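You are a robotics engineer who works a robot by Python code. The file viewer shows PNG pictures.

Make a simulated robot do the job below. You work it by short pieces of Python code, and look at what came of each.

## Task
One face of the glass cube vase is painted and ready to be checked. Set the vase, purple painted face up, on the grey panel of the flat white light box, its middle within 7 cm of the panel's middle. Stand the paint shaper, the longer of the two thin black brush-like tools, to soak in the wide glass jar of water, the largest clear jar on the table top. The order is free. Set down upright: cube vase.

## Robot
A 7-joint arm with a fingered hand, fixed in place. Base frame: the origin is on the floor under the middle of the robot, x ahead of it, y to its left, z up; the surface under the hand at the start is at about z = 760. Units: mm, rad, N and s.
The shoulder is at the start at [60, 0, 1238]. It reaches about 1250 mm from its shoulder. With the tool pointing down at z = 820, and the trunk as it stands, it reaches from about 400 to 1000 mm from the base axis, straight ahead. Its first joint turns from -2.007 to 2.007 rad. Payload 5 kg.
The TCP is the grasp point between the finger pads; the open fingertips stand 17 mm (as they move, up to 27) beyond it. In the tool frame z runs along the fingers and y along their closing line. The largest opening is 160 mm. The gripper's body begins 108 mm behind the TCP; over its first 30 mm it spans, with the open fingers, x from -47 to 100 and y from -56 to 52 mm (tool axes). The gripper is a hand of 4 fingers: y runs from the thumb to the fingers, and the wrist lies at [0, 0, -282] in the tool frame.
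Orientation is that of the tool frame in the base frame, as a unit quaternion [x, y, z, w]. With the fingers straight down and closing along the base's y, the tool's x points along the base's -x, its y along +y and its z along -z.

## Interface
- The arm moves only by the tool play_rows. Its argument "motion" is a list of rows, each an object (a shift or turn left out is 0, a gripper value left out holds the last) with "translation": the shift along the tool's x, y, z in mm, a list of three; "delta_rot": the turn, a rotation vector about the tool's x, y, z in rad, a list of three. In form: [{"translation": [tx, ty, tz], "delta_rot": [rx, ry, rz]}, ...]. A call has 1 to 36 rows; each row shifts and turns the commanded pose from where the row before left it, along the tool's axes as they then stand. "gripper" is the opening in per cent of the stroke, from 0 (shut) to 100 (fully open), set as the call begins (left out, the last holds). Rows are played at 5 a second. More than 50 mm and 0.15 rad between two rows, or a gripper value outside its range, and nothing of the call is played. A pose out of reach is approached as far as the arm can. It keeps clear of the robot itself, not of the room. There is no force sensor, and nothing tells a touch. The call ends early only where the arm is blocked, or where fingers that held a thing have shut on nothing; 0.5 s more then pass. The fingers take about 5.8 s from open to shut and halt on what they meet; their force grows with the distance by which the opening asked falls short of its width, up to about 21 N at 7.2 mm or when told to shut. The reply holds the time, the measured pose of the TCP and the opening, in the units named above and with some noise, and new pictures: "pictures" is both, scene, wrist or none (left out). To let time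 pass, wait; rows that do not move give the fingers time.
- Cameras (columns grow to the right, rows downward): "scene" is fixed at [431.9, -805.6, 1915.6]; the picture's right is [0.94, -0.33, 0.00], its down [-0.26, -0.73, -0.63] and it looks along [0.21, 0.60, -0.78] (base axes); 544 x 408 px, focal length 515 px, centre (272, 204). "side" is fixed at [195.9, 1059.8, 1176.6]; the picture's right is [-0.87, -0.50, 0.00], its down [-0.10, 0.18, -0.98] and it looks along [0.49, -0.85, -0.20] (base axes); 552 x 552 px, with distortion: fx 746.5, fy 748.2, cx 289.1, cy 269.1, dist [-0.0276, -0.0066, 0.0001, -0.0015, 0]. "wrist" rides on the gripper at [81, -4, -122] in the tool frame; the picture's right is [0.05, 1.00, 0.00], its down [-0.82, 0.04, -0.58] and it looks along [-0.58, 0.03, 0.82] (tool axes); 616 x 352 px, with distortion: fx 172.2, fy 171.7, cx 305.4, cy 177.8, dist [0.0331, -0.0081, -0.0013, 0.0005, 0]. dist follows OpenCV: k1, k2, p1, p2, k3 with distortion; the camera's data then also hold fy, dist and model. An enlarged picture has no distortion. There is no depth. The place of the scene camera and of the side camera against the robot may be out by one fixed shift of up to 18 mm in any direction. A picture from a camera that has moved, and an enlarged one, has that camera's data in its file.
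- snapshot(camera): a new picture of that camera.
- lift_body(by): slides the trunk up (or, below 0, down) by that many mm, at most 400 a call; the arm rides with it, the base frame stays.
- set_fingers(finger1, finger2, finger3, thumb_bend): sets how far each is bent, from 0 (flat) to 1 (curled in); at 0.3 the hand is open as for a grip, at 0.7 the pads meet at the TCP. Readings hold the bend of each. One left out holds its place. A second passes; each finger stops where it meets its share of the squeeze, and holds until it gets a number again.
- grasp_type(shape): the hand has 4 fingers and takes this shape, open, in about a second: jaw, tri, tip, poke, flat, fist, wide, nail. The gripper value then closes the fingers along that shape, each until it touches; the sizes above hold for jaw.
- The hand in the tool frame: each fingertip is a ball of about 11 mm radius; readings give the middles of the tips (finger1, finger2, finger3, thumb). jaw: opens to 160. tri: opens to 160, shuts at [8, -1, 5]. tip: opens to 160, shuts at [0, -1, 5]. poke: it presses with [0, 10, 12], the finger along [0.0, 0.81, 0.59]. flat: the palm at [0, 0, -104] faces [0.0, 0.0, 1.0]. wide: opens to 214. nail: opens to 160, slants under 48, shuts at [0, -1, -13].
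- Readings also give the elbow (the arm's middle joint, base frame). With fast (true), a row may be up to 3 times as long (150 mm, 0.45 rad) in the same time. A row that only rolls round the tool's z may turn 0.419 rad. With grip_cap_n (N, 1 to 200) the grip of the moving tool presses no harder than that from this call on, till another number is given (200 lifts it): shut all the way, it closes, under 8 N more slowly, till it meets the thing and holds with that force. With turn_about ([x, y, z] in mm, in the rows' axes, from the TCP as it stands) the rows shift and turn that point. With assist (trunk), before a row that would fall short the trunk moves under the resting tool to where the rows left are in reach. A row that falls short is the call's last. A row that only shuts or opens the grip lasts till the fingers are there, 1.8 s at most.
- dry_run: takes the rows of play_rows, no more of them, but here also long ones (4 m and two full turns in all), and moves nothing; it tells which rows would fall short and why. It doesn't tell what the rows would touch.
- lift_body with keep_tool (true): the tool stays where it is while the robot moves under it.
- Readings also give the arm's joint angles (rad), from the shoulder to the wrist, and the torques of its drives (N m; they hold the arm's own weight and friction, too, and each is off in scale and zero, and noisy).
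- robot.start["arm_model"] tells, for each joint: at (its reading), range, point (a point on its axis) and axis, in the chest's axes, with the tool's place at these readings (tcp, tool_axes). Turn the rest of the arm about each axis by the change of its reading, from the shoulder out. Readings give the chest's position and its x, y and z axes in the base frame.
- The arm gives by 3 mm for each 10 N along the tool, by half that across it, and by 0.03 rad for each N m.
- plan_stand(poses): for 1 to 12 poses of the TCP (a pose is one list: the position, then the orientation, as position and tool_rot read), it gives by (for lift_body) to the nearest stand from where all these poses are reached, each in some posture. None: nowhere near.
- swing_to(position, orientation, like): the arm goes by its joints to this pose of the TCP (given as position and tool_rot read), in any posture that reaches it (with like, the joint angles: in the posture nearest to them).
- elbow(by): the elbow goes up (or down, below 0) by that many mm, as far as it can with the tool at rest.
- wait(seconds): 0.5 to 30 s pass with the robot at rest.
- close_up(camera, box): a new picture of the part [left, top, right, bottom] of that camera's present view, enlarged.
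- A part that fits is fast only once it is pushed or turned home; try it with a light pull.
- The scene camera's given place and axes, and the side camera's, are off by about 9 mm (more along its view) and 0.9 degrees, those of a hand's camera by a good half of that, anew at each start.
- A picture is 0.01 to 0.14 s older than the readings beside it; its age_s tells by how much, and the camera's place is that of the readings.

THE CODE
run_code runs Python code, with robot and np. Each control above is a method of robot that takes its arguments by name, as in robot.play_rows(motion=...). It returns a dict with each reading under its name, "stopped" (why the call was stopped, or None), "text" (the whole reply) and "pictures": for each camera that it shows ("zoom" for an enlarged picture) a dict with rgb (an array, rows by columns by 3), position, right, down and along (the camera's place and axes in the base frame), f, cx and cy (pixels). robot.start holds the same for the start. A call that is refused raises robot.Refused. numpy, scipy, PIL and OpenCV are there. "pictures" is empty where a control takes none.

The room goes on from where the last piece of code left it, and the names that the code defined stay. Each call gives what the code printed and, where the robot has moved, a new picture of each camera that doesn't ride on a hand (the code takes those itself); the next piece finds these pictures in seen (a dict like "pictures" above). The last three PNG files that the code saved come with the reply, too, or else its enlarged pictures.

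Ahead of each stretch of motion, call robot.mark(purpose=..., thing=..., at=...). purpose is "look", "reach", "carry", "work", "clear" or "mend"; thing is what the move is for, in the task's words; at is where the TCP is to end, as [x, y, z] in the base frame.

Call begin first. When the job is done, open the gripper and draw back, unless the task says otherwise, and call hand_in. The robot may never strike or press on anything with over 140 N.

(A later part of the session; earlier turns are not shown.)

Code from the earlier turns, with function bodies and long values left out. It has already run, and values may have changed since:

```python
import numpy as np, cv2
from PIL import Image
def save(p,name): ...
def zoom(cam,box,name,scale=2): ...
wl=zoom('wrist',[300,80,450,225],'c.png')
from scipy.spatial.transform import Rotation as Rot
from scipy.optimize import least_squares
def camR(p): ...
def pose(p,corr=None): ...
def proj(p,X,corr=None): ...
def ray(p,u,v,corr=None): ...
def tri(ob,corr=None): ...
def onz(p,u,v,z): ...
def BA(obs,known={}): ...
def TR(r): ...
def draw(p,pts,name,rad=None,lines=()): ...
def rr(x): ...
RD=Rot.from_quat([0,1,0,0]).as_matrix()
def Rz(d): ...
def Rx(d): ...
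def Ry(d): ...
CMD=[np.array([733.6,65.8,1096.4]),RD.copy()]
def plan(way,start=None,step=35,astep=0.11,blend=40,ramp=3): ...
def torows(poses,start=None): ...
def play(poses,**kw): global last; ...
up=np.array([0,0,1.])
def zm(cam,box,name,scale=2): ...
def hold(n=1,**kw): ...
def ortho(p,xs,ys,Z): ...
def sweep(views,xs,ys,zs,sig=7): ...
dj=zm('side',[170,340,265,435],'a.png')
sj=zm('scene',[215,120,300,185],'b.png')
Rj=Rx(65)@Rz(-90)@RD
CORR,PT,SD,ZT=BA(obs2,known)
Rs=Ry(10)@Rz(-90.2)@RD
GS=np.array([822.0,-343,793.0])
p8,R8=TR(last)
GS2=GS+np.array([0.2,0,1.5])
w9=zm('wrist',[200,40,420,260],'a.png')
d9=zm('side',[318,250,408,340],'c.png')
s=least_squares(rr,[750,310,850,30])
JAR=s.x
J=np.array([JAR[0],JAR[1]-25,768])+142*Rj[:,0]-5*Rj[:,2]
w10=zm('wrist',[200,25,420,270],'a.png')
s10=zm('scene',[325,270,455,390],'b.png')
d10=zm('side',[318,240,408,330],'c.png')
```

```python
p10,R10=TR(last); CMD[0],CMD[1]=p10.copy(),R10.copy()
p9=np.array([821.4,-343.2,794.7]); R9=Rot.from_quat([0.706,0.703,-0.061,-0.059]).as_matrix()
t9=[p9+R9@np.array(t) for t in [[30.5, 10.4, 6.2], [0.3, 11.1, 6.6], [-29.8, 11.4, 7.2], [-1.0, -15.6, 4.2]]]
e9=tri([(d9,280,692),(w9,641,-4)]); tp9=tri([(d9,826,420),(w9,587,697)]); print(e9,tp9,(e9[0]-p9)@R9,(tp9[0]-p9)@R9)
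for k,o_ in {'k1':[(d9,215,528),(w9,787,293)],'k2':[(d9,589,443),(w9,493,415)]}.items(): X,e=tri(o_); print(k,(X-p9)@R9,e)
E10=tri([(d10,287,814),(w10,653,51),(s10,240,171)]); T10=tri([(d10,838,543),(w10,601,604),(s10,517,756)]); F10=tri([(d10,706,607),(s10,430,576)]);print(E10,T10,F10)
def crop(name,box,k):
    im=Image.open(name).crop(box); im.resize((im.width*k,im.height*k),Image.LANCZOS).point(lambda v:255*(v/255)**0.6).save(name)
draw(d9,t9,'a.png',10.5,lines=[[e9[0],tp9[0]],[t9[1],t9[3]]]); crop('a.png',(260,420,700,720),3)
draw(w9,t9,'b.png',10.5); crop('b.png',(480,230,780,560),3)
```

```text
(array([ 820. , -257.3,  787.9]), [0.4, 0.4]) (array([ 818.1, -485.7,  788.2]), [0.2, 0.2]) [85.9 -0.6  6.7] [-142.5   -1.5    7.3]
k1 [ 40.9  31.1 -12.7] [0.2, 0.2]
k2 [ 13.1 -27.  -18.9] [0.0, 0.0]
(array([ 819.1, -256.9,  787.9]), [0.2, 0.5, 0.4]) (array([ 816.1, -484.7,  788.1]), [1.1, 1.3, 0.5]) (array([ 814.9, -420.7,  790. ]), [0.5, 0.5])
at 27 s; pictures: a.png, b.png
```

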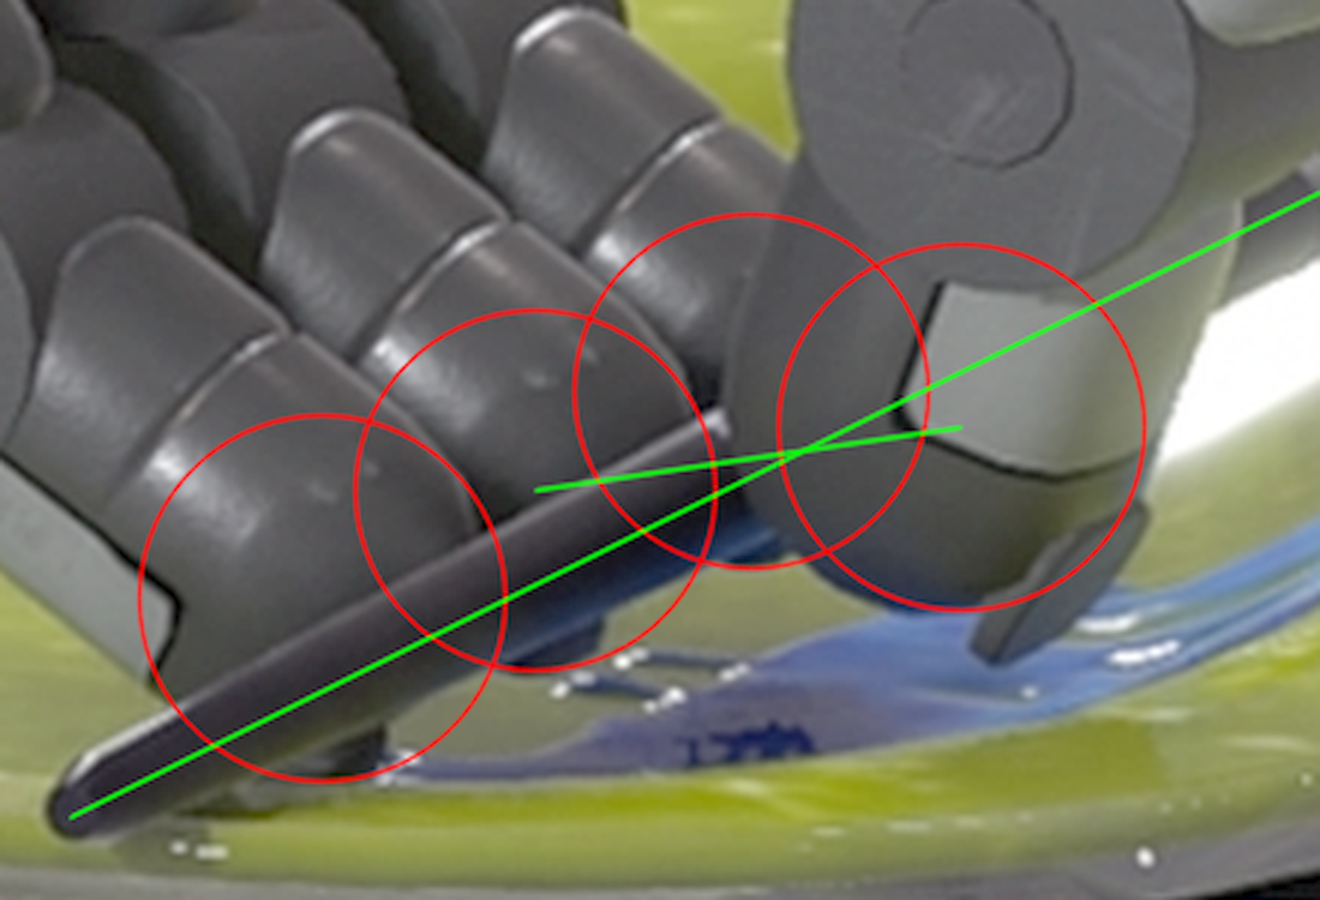

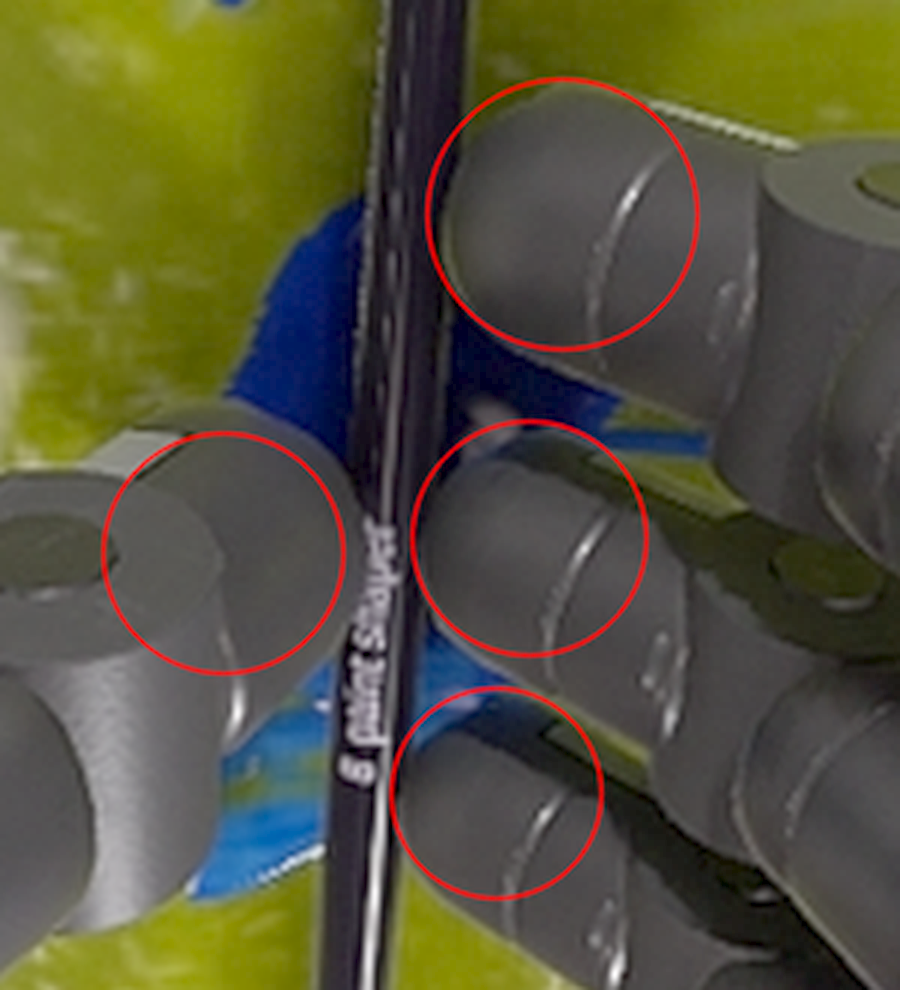

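```python
robot.mark(purpose='mend',thing='paint shaper',at=[818,-348,785])
r=robot.grasp_type(shape='nail'); print(r['text'])
Rn=Ry(6)@Rz(-91)@RD
pn=np.array([819.5,-346,815.])
ps=plan([(pn,Rn)],step=4,astep=0.02,ramp=1); print(len(ps))
r=play(ps+[ps[-1]]*(24-len(ps)),gripper=12)
w11=zm('wrist',[200,25,480,270],'a.png')
s11=zm('scene',[325,270,455,390],'b.png')
d11=zm('side',[290,230,400,340],'c.png')
```

```text
t: 28.1
position: [820.5, -342.4, 830.5]
tool_rot: [0.706, 0.702, -0.064, -0.062]
finger_gap: 159.8
shape: nail
bend: [0.04, 0.33, 0.11, 0.31]
fingertips: [[29.9, 122.4, -12.0], [0.3, 82.5, 9.4], [-29.2, 113.8, -5.2], [-0.1, -85.7, 6.6]]
joint angles: [0.332, 1.257, -0.15, 0.97, 0.086, 1.084, -0.431]
joint torques: [0.92, -55.69, -1.12, -10.57, 0.25, 0.17, 0.27]
elbow: [518.5, -167.0, 1351.2]
trunk travel left (down, up): [-593.0, 397.0]
chest position: [0.1, 0.2, 1237.9]
chest axes: [[1.0, 0.0, -0.0001], [0.0, 1.0, 0.0001], [0.0001, -0.0001, 1.0]]
6
t: 33.1
position: [819.4, -345.7, 815.5]
tool_rot: [0.712, 0.701, -0.04, -0.037]
finger_gap: 19.0
shape: nail
bend: [0.03, 0.71, 0.01, 0.56]
fingertips: [[29.9, 122.4, -12.0], [-0.4, 19.9, -11.8], [-30.0, 125.0, -15.2], [-0.2, -22.4, -14.0]]
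joint angles: [0.346, 1.234, -0.136, 1.052, 0.101, 0.958, -0.445]
joint torques: [-0.23, -55.04, -0.68, -10.94, 0.25, 0.05, 0.25]
elbow: [512.7, -170.2, 1362.0]
joints allow a turn about the tool's z of: [3.84, -2.967]
trunk travel left (down, up): [-593.0, 397.0]
chest position: [0.1, 0.2, 1237.9]
chest axes: [[1.0, 0.0, -0.0001], [0.0, 1.0, 0.0001], [0.0001, -0.0001, 1.0]]
stopped None err [-0.1  0.3  0.5] [-0.2  0.2  0.1]
a.png {'f': 503.8, 'cx': 519.9, 'cy': 437.7} (706, 1232, 3)
b.png {'f': 3500.4, 'cx': -257.9, 'cy': -448.3} (816, 1088, 3)
c.png {'f': 7483.6, 'cx': -9.1, 'cy': 393.3} (1104, 1104, 3)
at 33 s; pictures: scene, side, a.png, b.png, c.png
```

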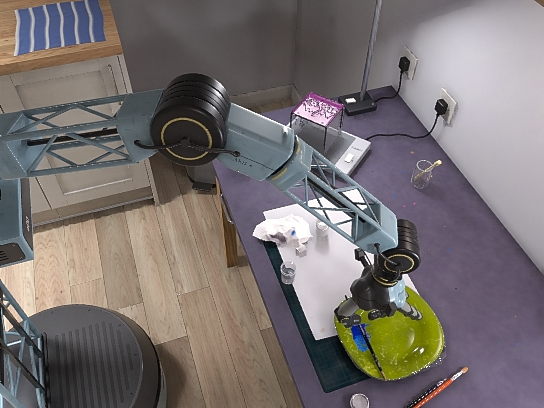

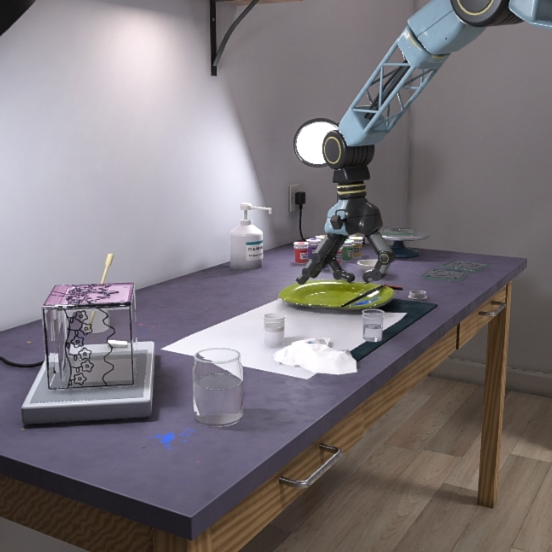

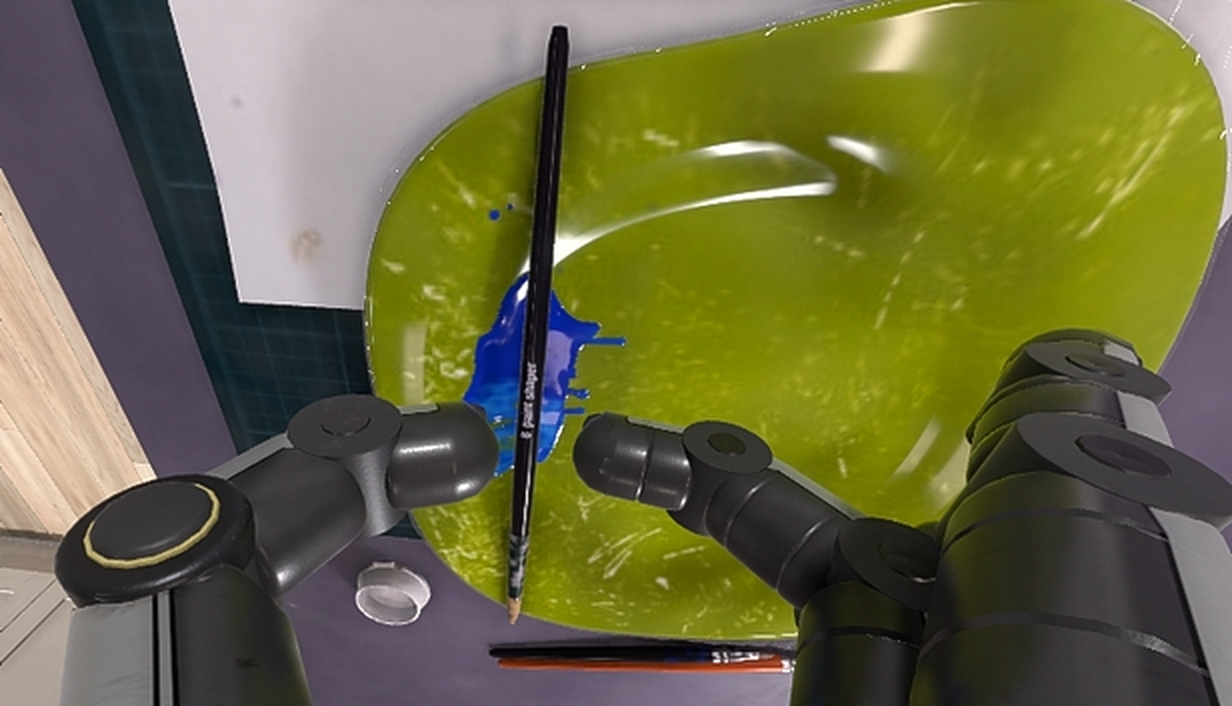

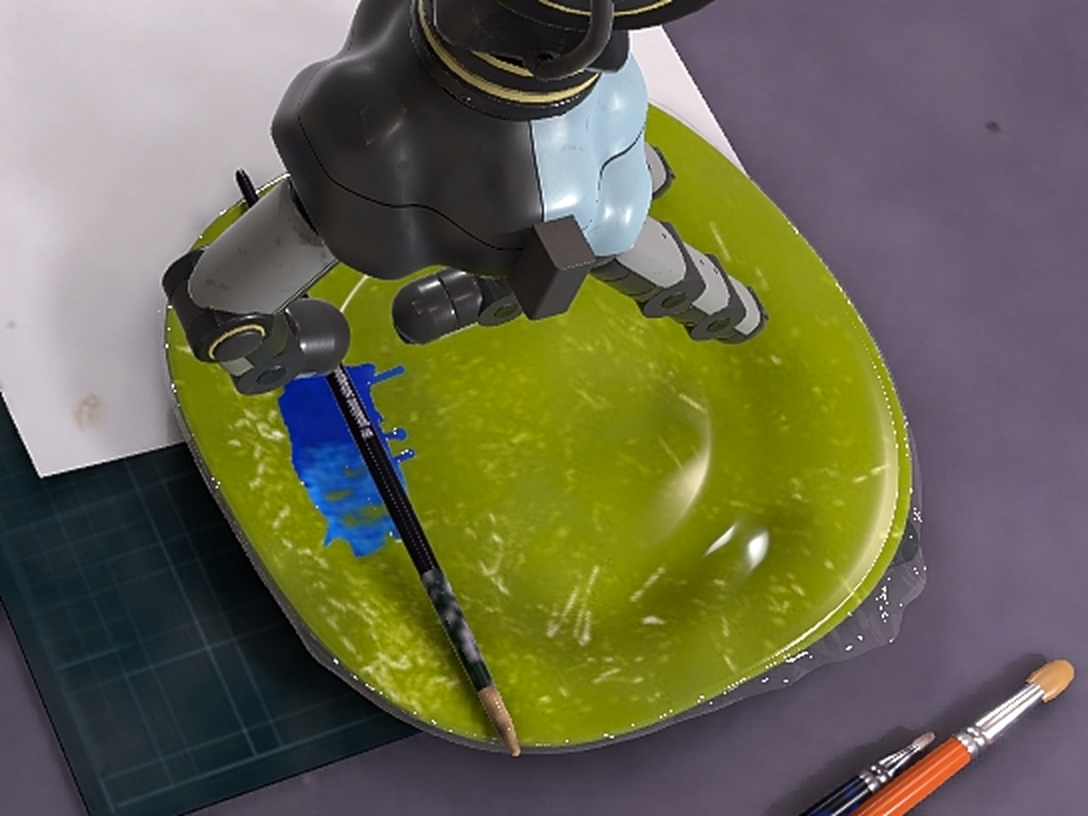

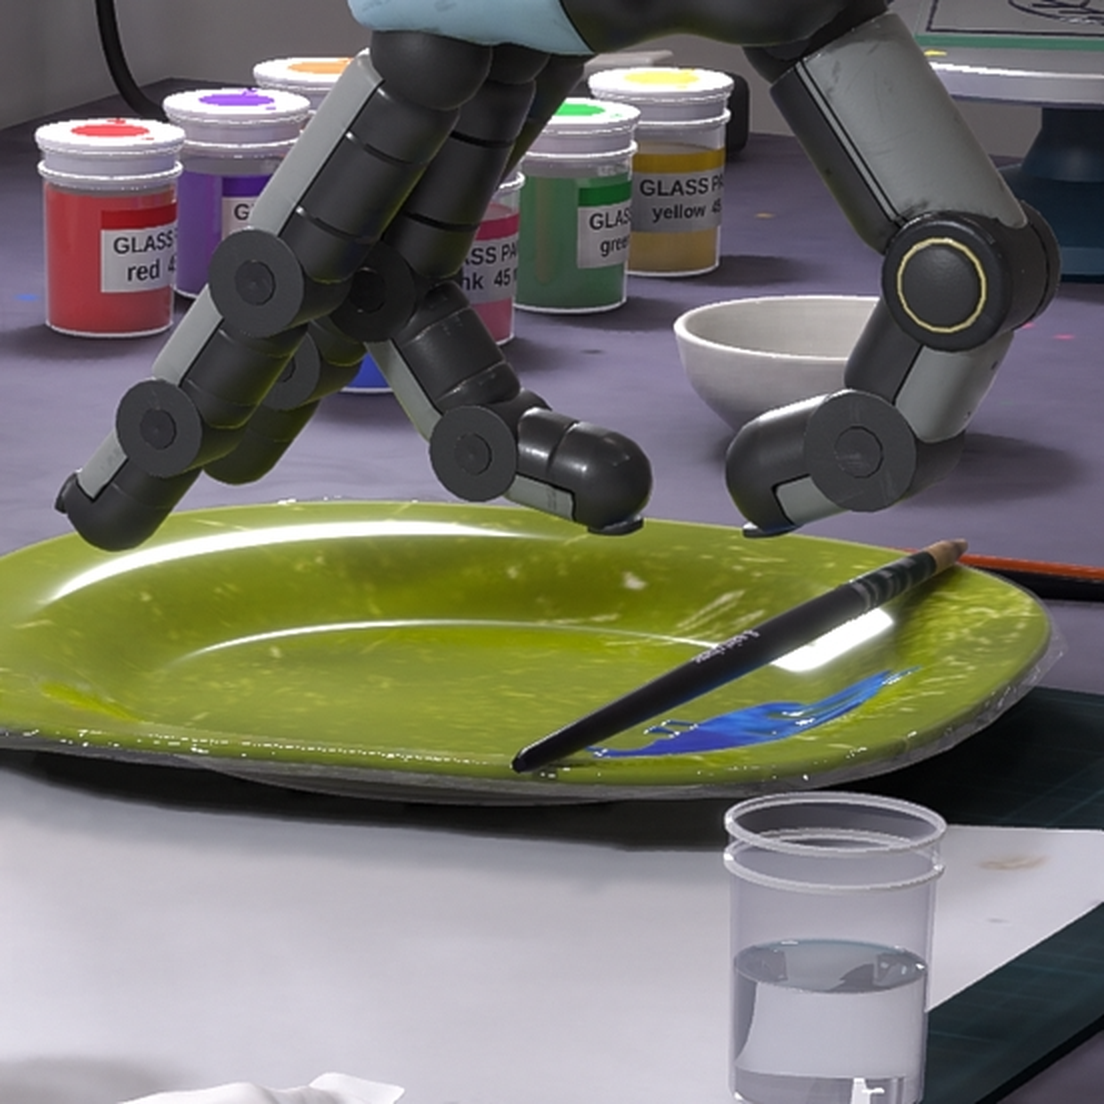

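```python
d12=zm('side',[312,240,402,330],'c.png')
p11,R11=TR(last); t11=[p11+R11@np.array(t) for t in last['fingertips']]
L=[[p11+R11@np.array([0,y,z]) for y in(-40,40)] for z in (-20,-10,0,10,20,30)]+[[p11+R11@np.array([0,y,z]) for z in(-20,30)] for y in range(-40,41,10)]
def big(p,box,k):
    q=dict(p); im=Image.fromarray(p['rgb']).crop(box); q['rgb']=np.asarray(im.resize((im.width*k,im.height*k),Image.LANCZOS).point(lambda v:255*(v/255)**0.7))
    q['f']=p['f']*k; q['cx']=(p['cx']-box[0]+0.5)*k-0.5; q['cy']=(p['cy']-box[1]+0.5)*k-0.5; return q
c=proj(d12,p11).astype(int); q=big(d12,(c[0]-200,c[1]-160,c[0]+200,c[1]+220),3)
draw(q,t11,'a.png',10.5,lines=L)
print((E10[0]-p11)@R11,(T10[0]-p11)@R11,(F10[0]-p11)@R11)
for o_ in ([(d11,515,765),(w11,560,26),(s11,240,171)],[(d11,968,546),(w11,513,624),(s11,517,756)],[(d11,860,597),(w11,519,536),(s11,430,576)]):
    X,e=tri(o_); print(X,(X-p11)@R11,e)
print('mid',onz(w11,537,335,788.8))
```

```text
c.png {'f': 9140.4, 'cx': -280.7, 'cy': 357.9} (1104, 1104, 3)
[89.   1.3 27.2] [-138.8    1.9   28.1] [-75.   -0.5  26.1]
[ 818.5 -257.4  788.5] [88.4  0.7 26.7] [0.8, 1.1, 0.5]
[ 815.  -484.6  788.5] [-138.8    0.7   27.8] [0.1, 0.4, 0.6]
[ 814.9 -420.8  790. ] [-75.   -0.5  26.1] [0.7, 0.2, 0.6]
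mid [ 816.9 -331.8  788.8]
at 33 s; pictures: c.png, a.png
```

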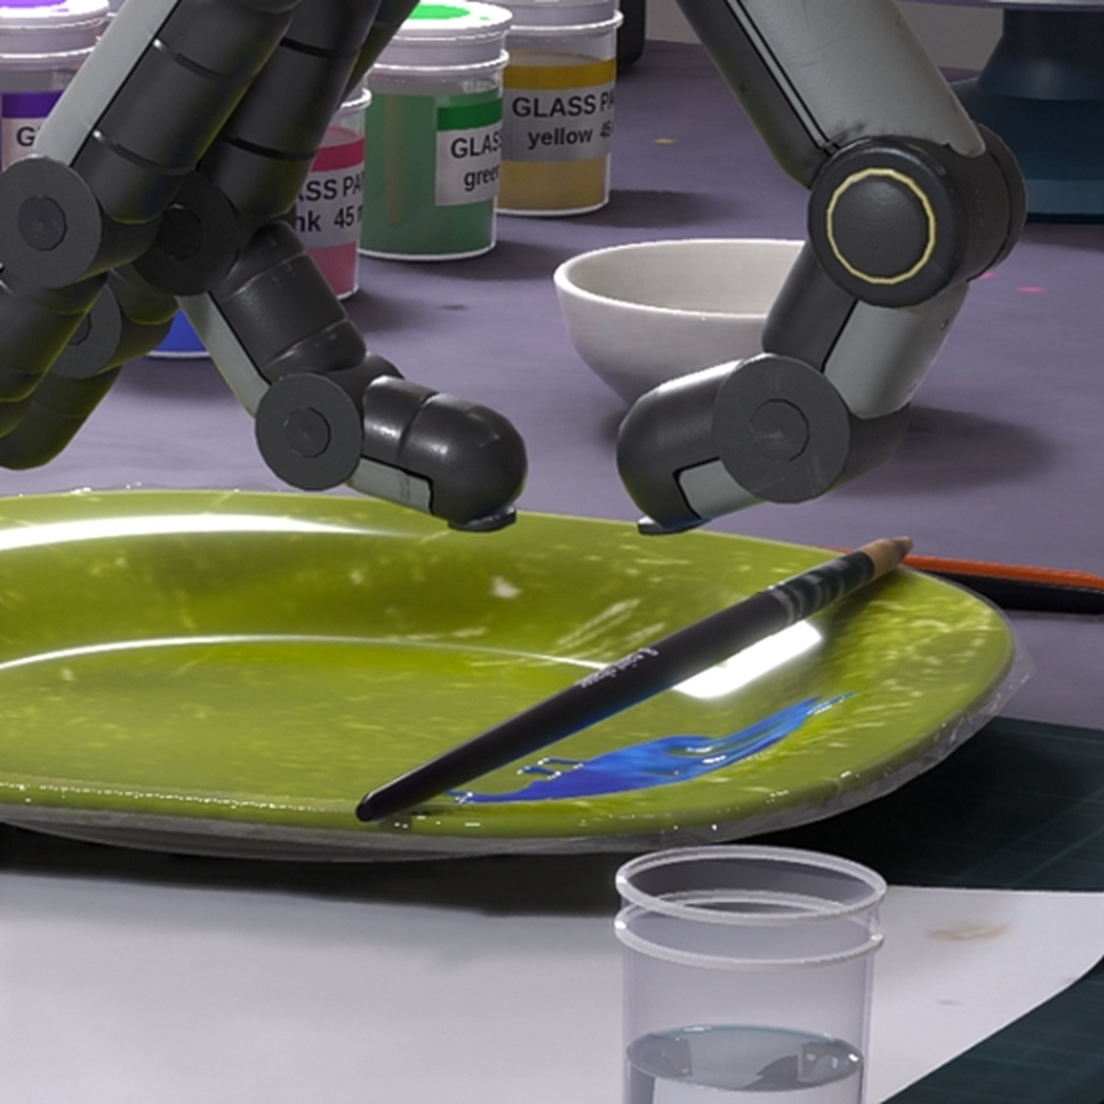

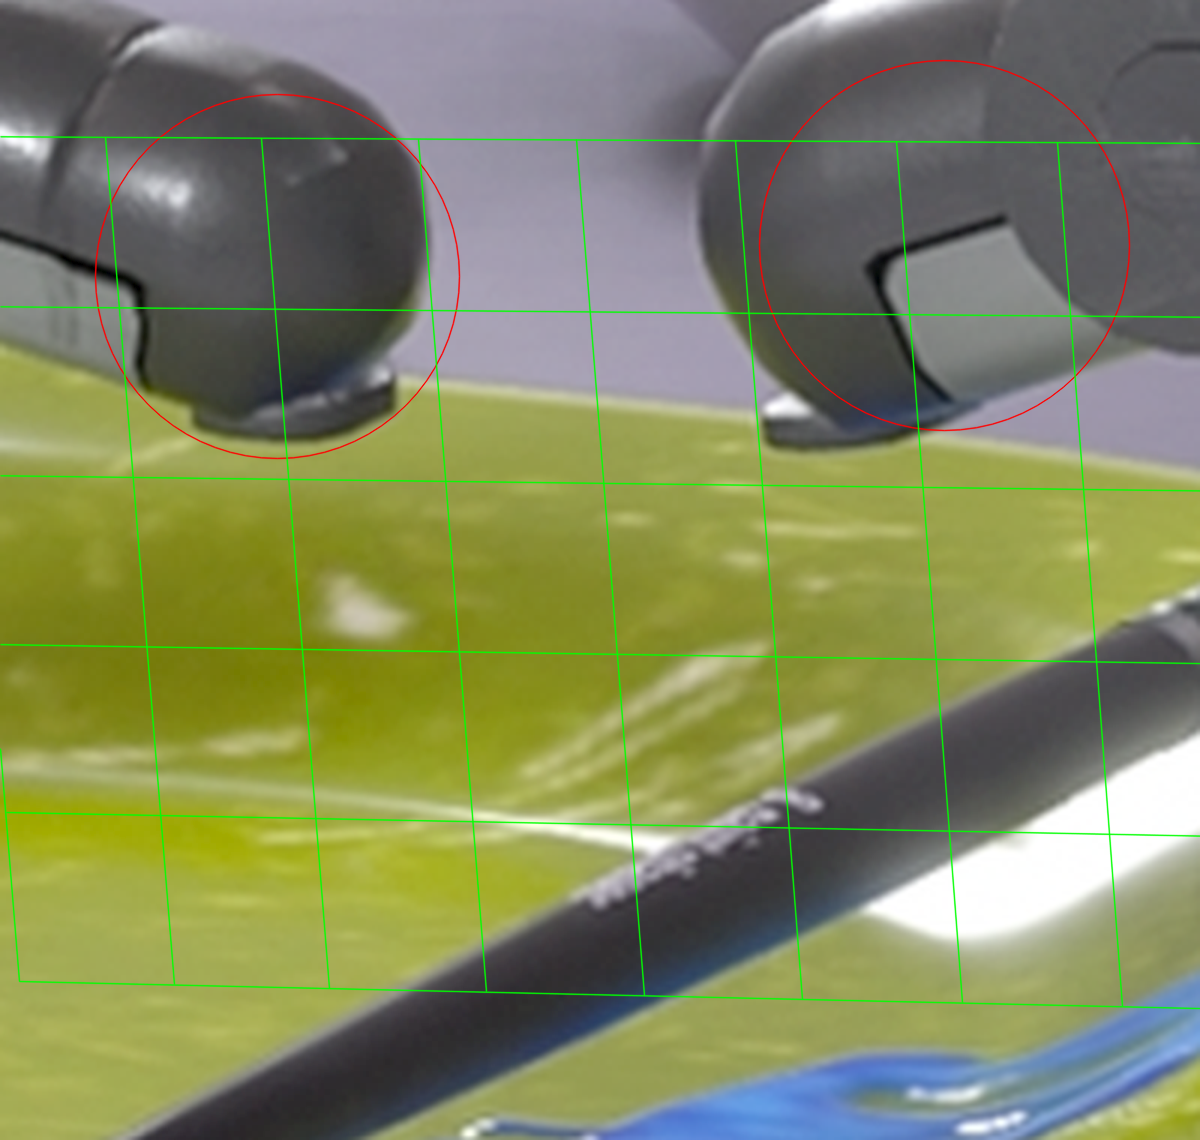

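```python
Rn=Rz(-91)@RD
GN=np.array([816.6,-354,781.0])
robot.mark(purpose='mend',thing='paint shaper',at=GN.tolist())
r=play(plan([(GN+18*up,Rn),(GN,Rn)],step=12,astep=0.06,ramp=2,blend=6))
w13=zm('wrist',[200,25,480,270],'b.png')
d13=zm('side',[312,250,402,340],'c.png')
def grid(d,name):
    p,R=TR(last); t=[p+R@np.array(t) for t in last['fingertips']]
    L=[[p+R@np.array([0,y,z]) for y in(-40,40)] for z in (-20,-10,0)]+[[p+R@np.array([0,y,z]) for z in(-20,0)] for y in range(-40,41,10)]
    c=proj(d,p).astype(int); q=big(d,(c[0]-200,c[1]-190,c[0]+200,c[1]+110),3); draw(q,[],name,10.5,lines=L); return q
grid(d13,'a.png')
```

```text
t: 34.7
position: [818.7, -354.4, 780.6]
tool_rot: [0.712, 0.702, -0.001, 0.002]
finger_gap: 19.0
shape: nail
bend: [0.03, 0.71, 0.01, 0.56]
fingertips: [[29.9, 122.4, -12.0], [-0.4, 19.9, -11.8], [-30.0, 125.0, -15.2], [-0.2, -22.4, -14.0]]
joint angles: [0.386, 1.232, -0.096, 1.145, 0.129, 0.768, -0.496]
joint torques: [0.96, -55.55, 0.03, -9.14, 0.26, -0.16, 0.06]
elbow: [505.9, -186.1, 1365.3]
joints allow a turn about the tool's z of: [4.014, -2.967]
trunk travel left (down, up): [-593.0, 397.0]
chest position: [0.2, 0.1, 1237.9]
chest axes: [[1.0, 0.0, -0.0002], [0.0, 1.0, 0.0001], [0.0002, -0.0001, 1.0]]
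stopped None err [ 2.1 -0.4 -0.4] [-0.2 -0.1  0.2]
b.png {'f': 503.8, 'cx': 519.9, 'cy': 437.7} (706, 1232, 3)
c.png {'f': 9140.4, 'cx': -280.7, 'cy': 235.9} (1104, 1104, 3)
at 35 s; pictures: scene, side, b.png, c.png, a.png
```

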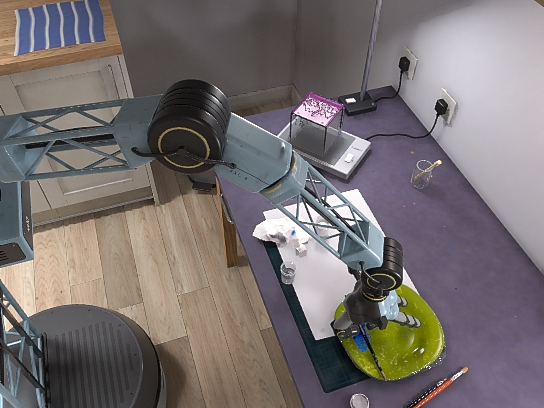

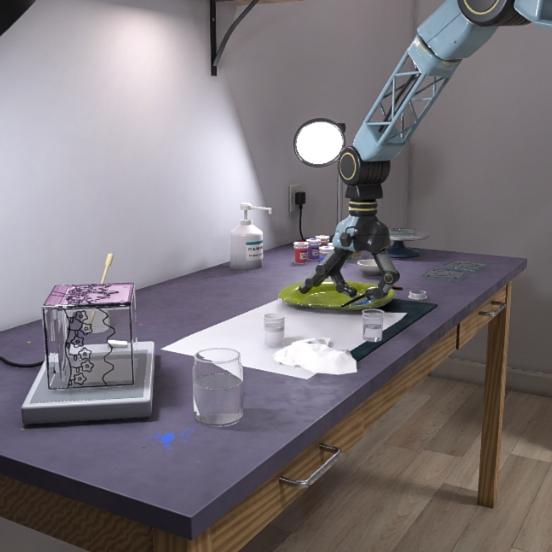

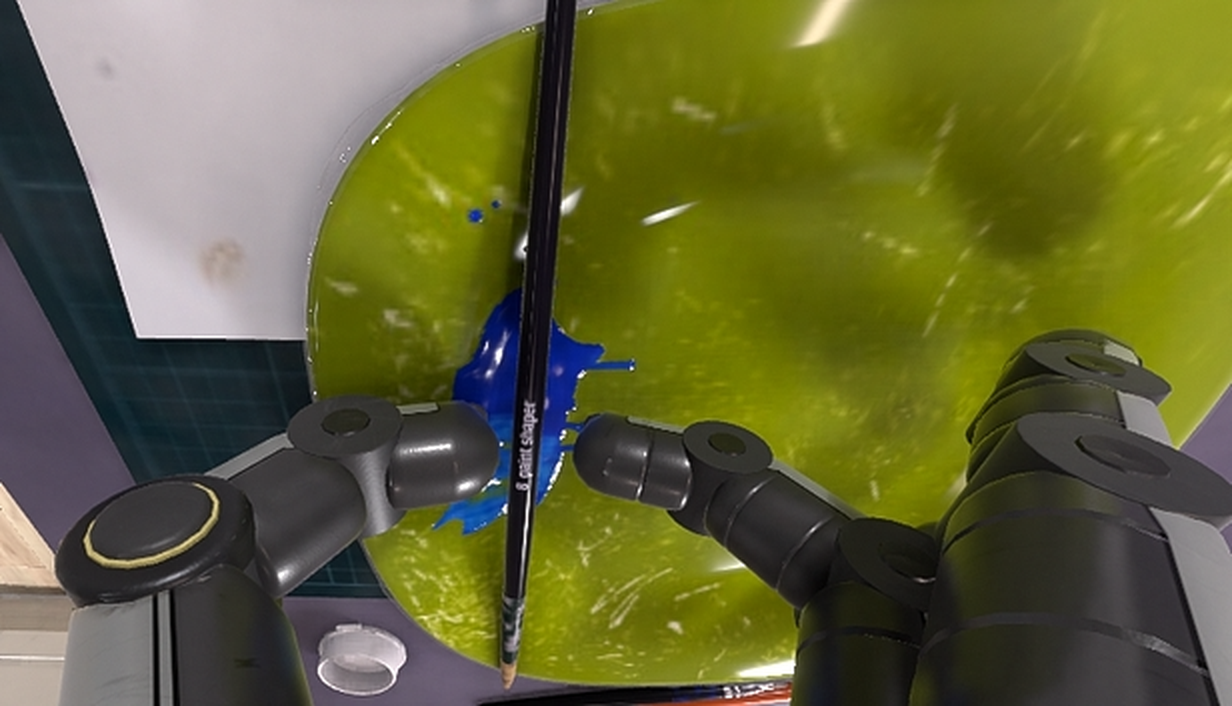

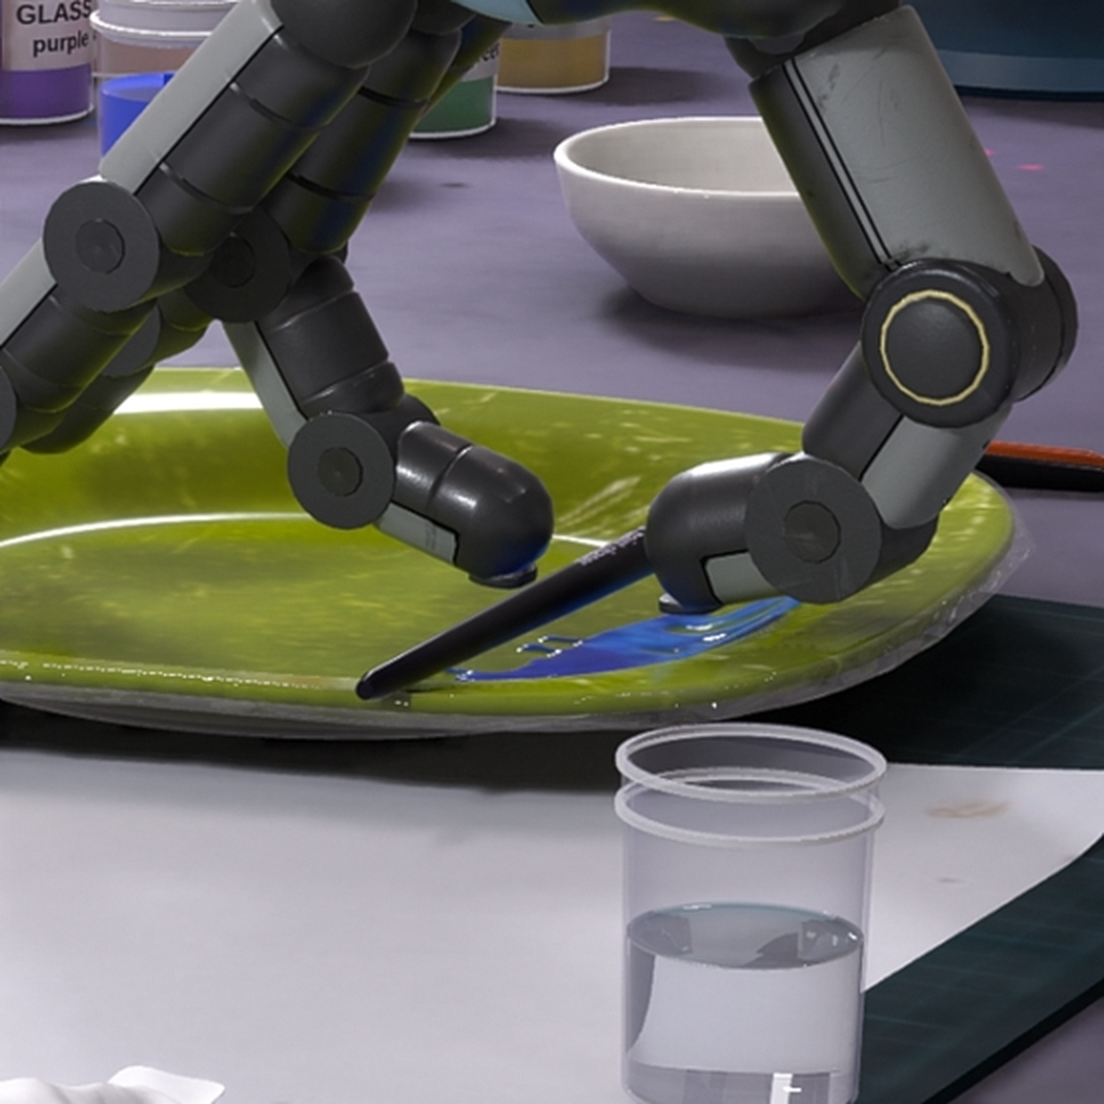

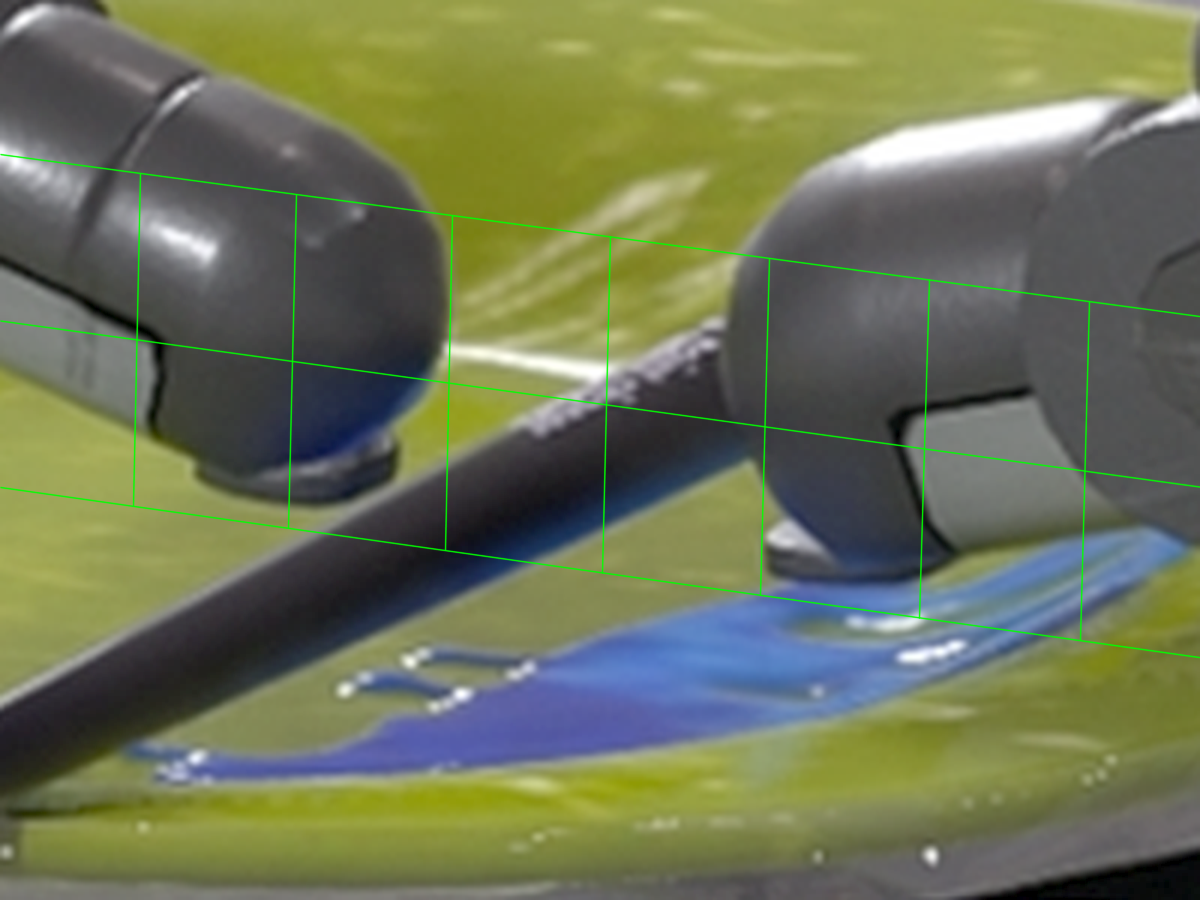

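```python
GN2=GN+np.array([-2,0,0])
r=play([(GN2,Rn)]*5,gripper=0,grip_cap_n=5)
w14=zm('wrist',[200,10,480,280],'b.png')
d14=zm('side',[312,250,402,340],'c.png')
grid(d14,'a.png')
```

```text
t: 36.2
position: [813.2, -354.2, 780.7]
tool_rot: [0.711, 0.703, -0.001, 0.002]
finger_gap: 2.2
shape: nail
bend: [0.07, 0.75, 0.06, 0.86]
fingertips: [[29.9, 118.0, -8.7], [0.0, 9.9, -12.9], [-30.4, 119.0, -10.1], [-0.1, -15.6, -13.5]]
joint angles: [0.386, 1.227, -0.096, 1.155, 0.129, 0.761, -0.499]
joint torques: [0.72, -52.93, 0.69, -10.01, 0.38, -0.1, 0.22]
elbow: [509.8, -187.9, 1367.5]
joints allow a turn about the tool's z of: [4.014, -2.967]
trunk travel left (down, up): [-593.0, 397.0]
chest position: [-0.1, 0.2, 1237.9]
chest axes: [[1.0, 0.0, 0.0], [0.0, 1.0, 0.0], [0.0, 0.0, 1.0]]
stopped None err [-1.4 -0.2 -0.3] [-0.2 -0.1  0.4]
b.png {'f': 458.4, 'cx': 528.7, 'cy': 435.9} (706, 1232, 3)
c.png {'f': 9140.4, 'cx': -280.7, 'cy': 235.9} (1104, 1104, 3)
at 36 s; pictures: scene, side, b.png, c.png, a.png
```

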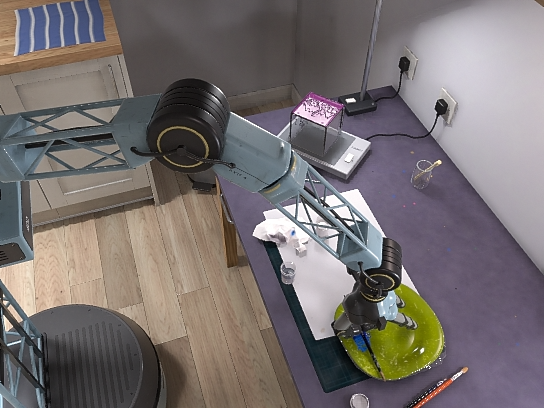

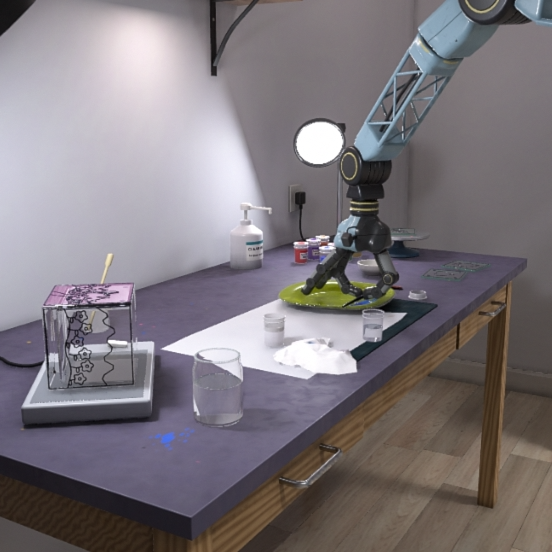

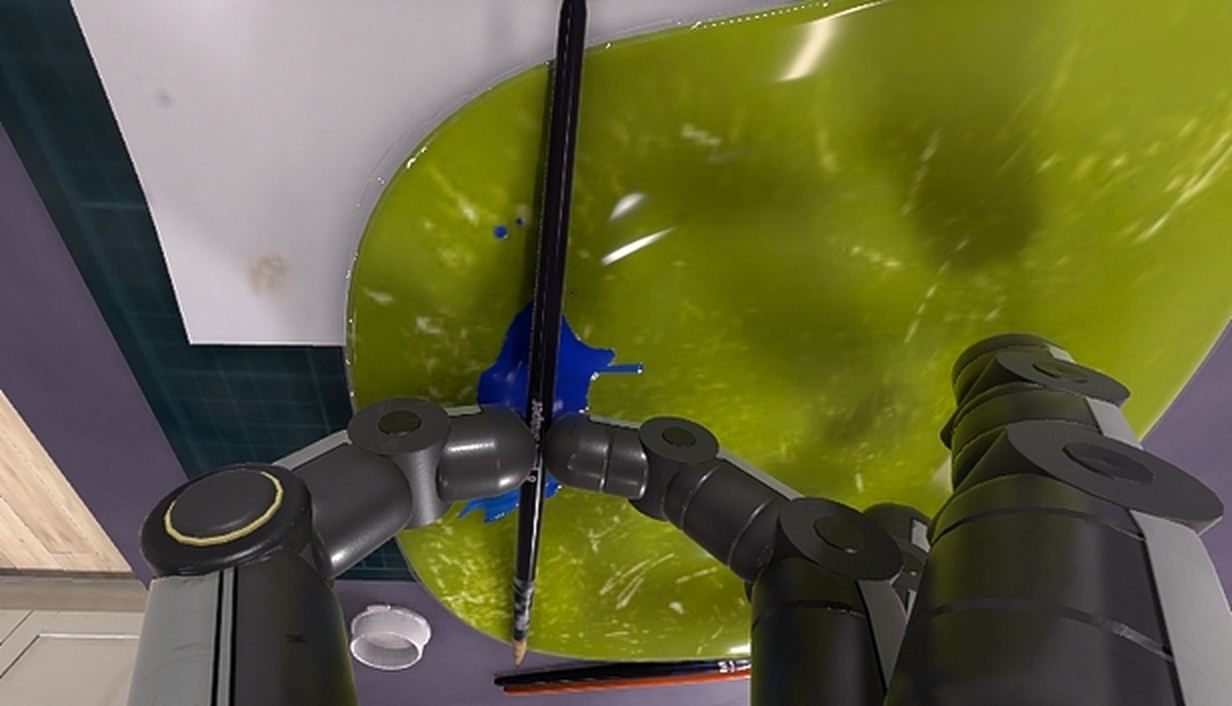

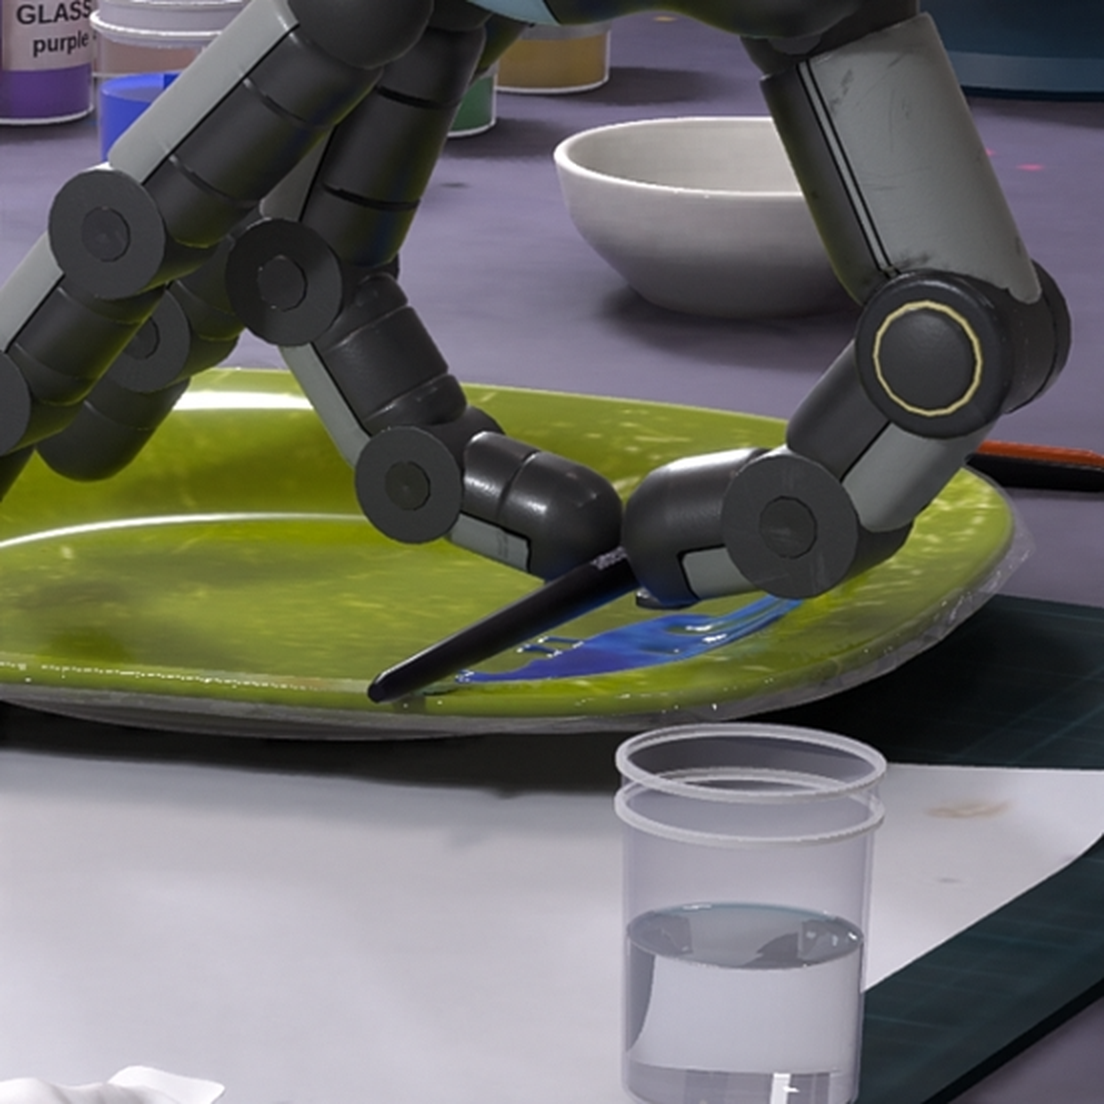

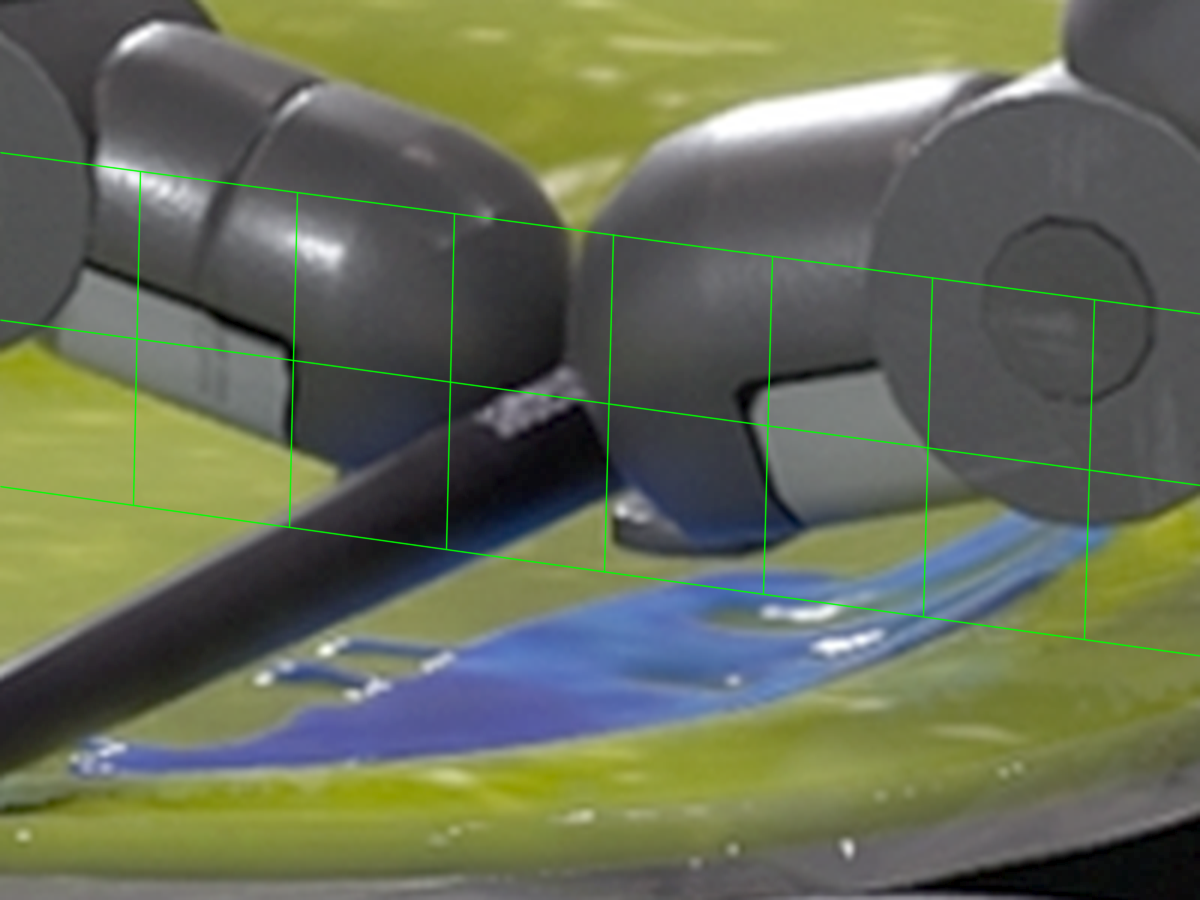

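```python
robot.mark(purpose='carry',thing='paint shaper',at=[775,297,885])
r=play([(GN2+h*up,Rn) for h in (4,11,19,26)])
w15=zm('wrist',[200,10,480,280],'b.png')
d15=zm('side',[325,245,415,335],'c.png')
s15=zm('scene',[325,270,455,390],'a.png')
```

```text
t: 37.5
position: [815.3, -355.8, 808.2]
tool_rot: [0.711, 0.703, -0.001, 0.003]
finger_gap: 0.2
shape: nail
bend: [0.22, 0.75, 0.22, 0.86]
fingertips: [[30.7, 100.9, 2.5], [-0.5, 9.2, -12.7], [-29.8, 100.5, 2.4], [-0.1, -14.2, -13.1]]
joint angles: [0.387, 1.187, -0.096, 1.178, 0.126, 0.777, -0.499]
joint torques: [0.53, -53.82, -1.11, -10.68, 0.34, -0.09, 0.18]
elbow: [503.8, -184.6, 1385.0]
joints allow a turn about the tool's z of: [4.014, -2.967]
trunk travel left (down, up): [-593.0, 397.0]
chest position: [0.2, 0.2, 1237.9]
chest axes: [[1.0, 0.0, -0.0002], [0.0, 1.0, 0.0001], [0.0002, -0.0001, 1.0]]
stopped None err [ 0.7 -1.8  1.2] [-0.3 -0.2  0.4]
b.png {'f': 458.4, 'cx': 528.7, 'cy': 435.9} (706, 1232, 3)
c.png {'f': 9131.8, 'cx': -439.1, 'cy': 296.7} (1104, 1104, 3)
a.png {'f': 3500.4, 'cx': -257.9, 'cy': -448.3} (816, 1088, 3)
at 37 s; pictures: scene, side, b.png, c.png, a.png
```

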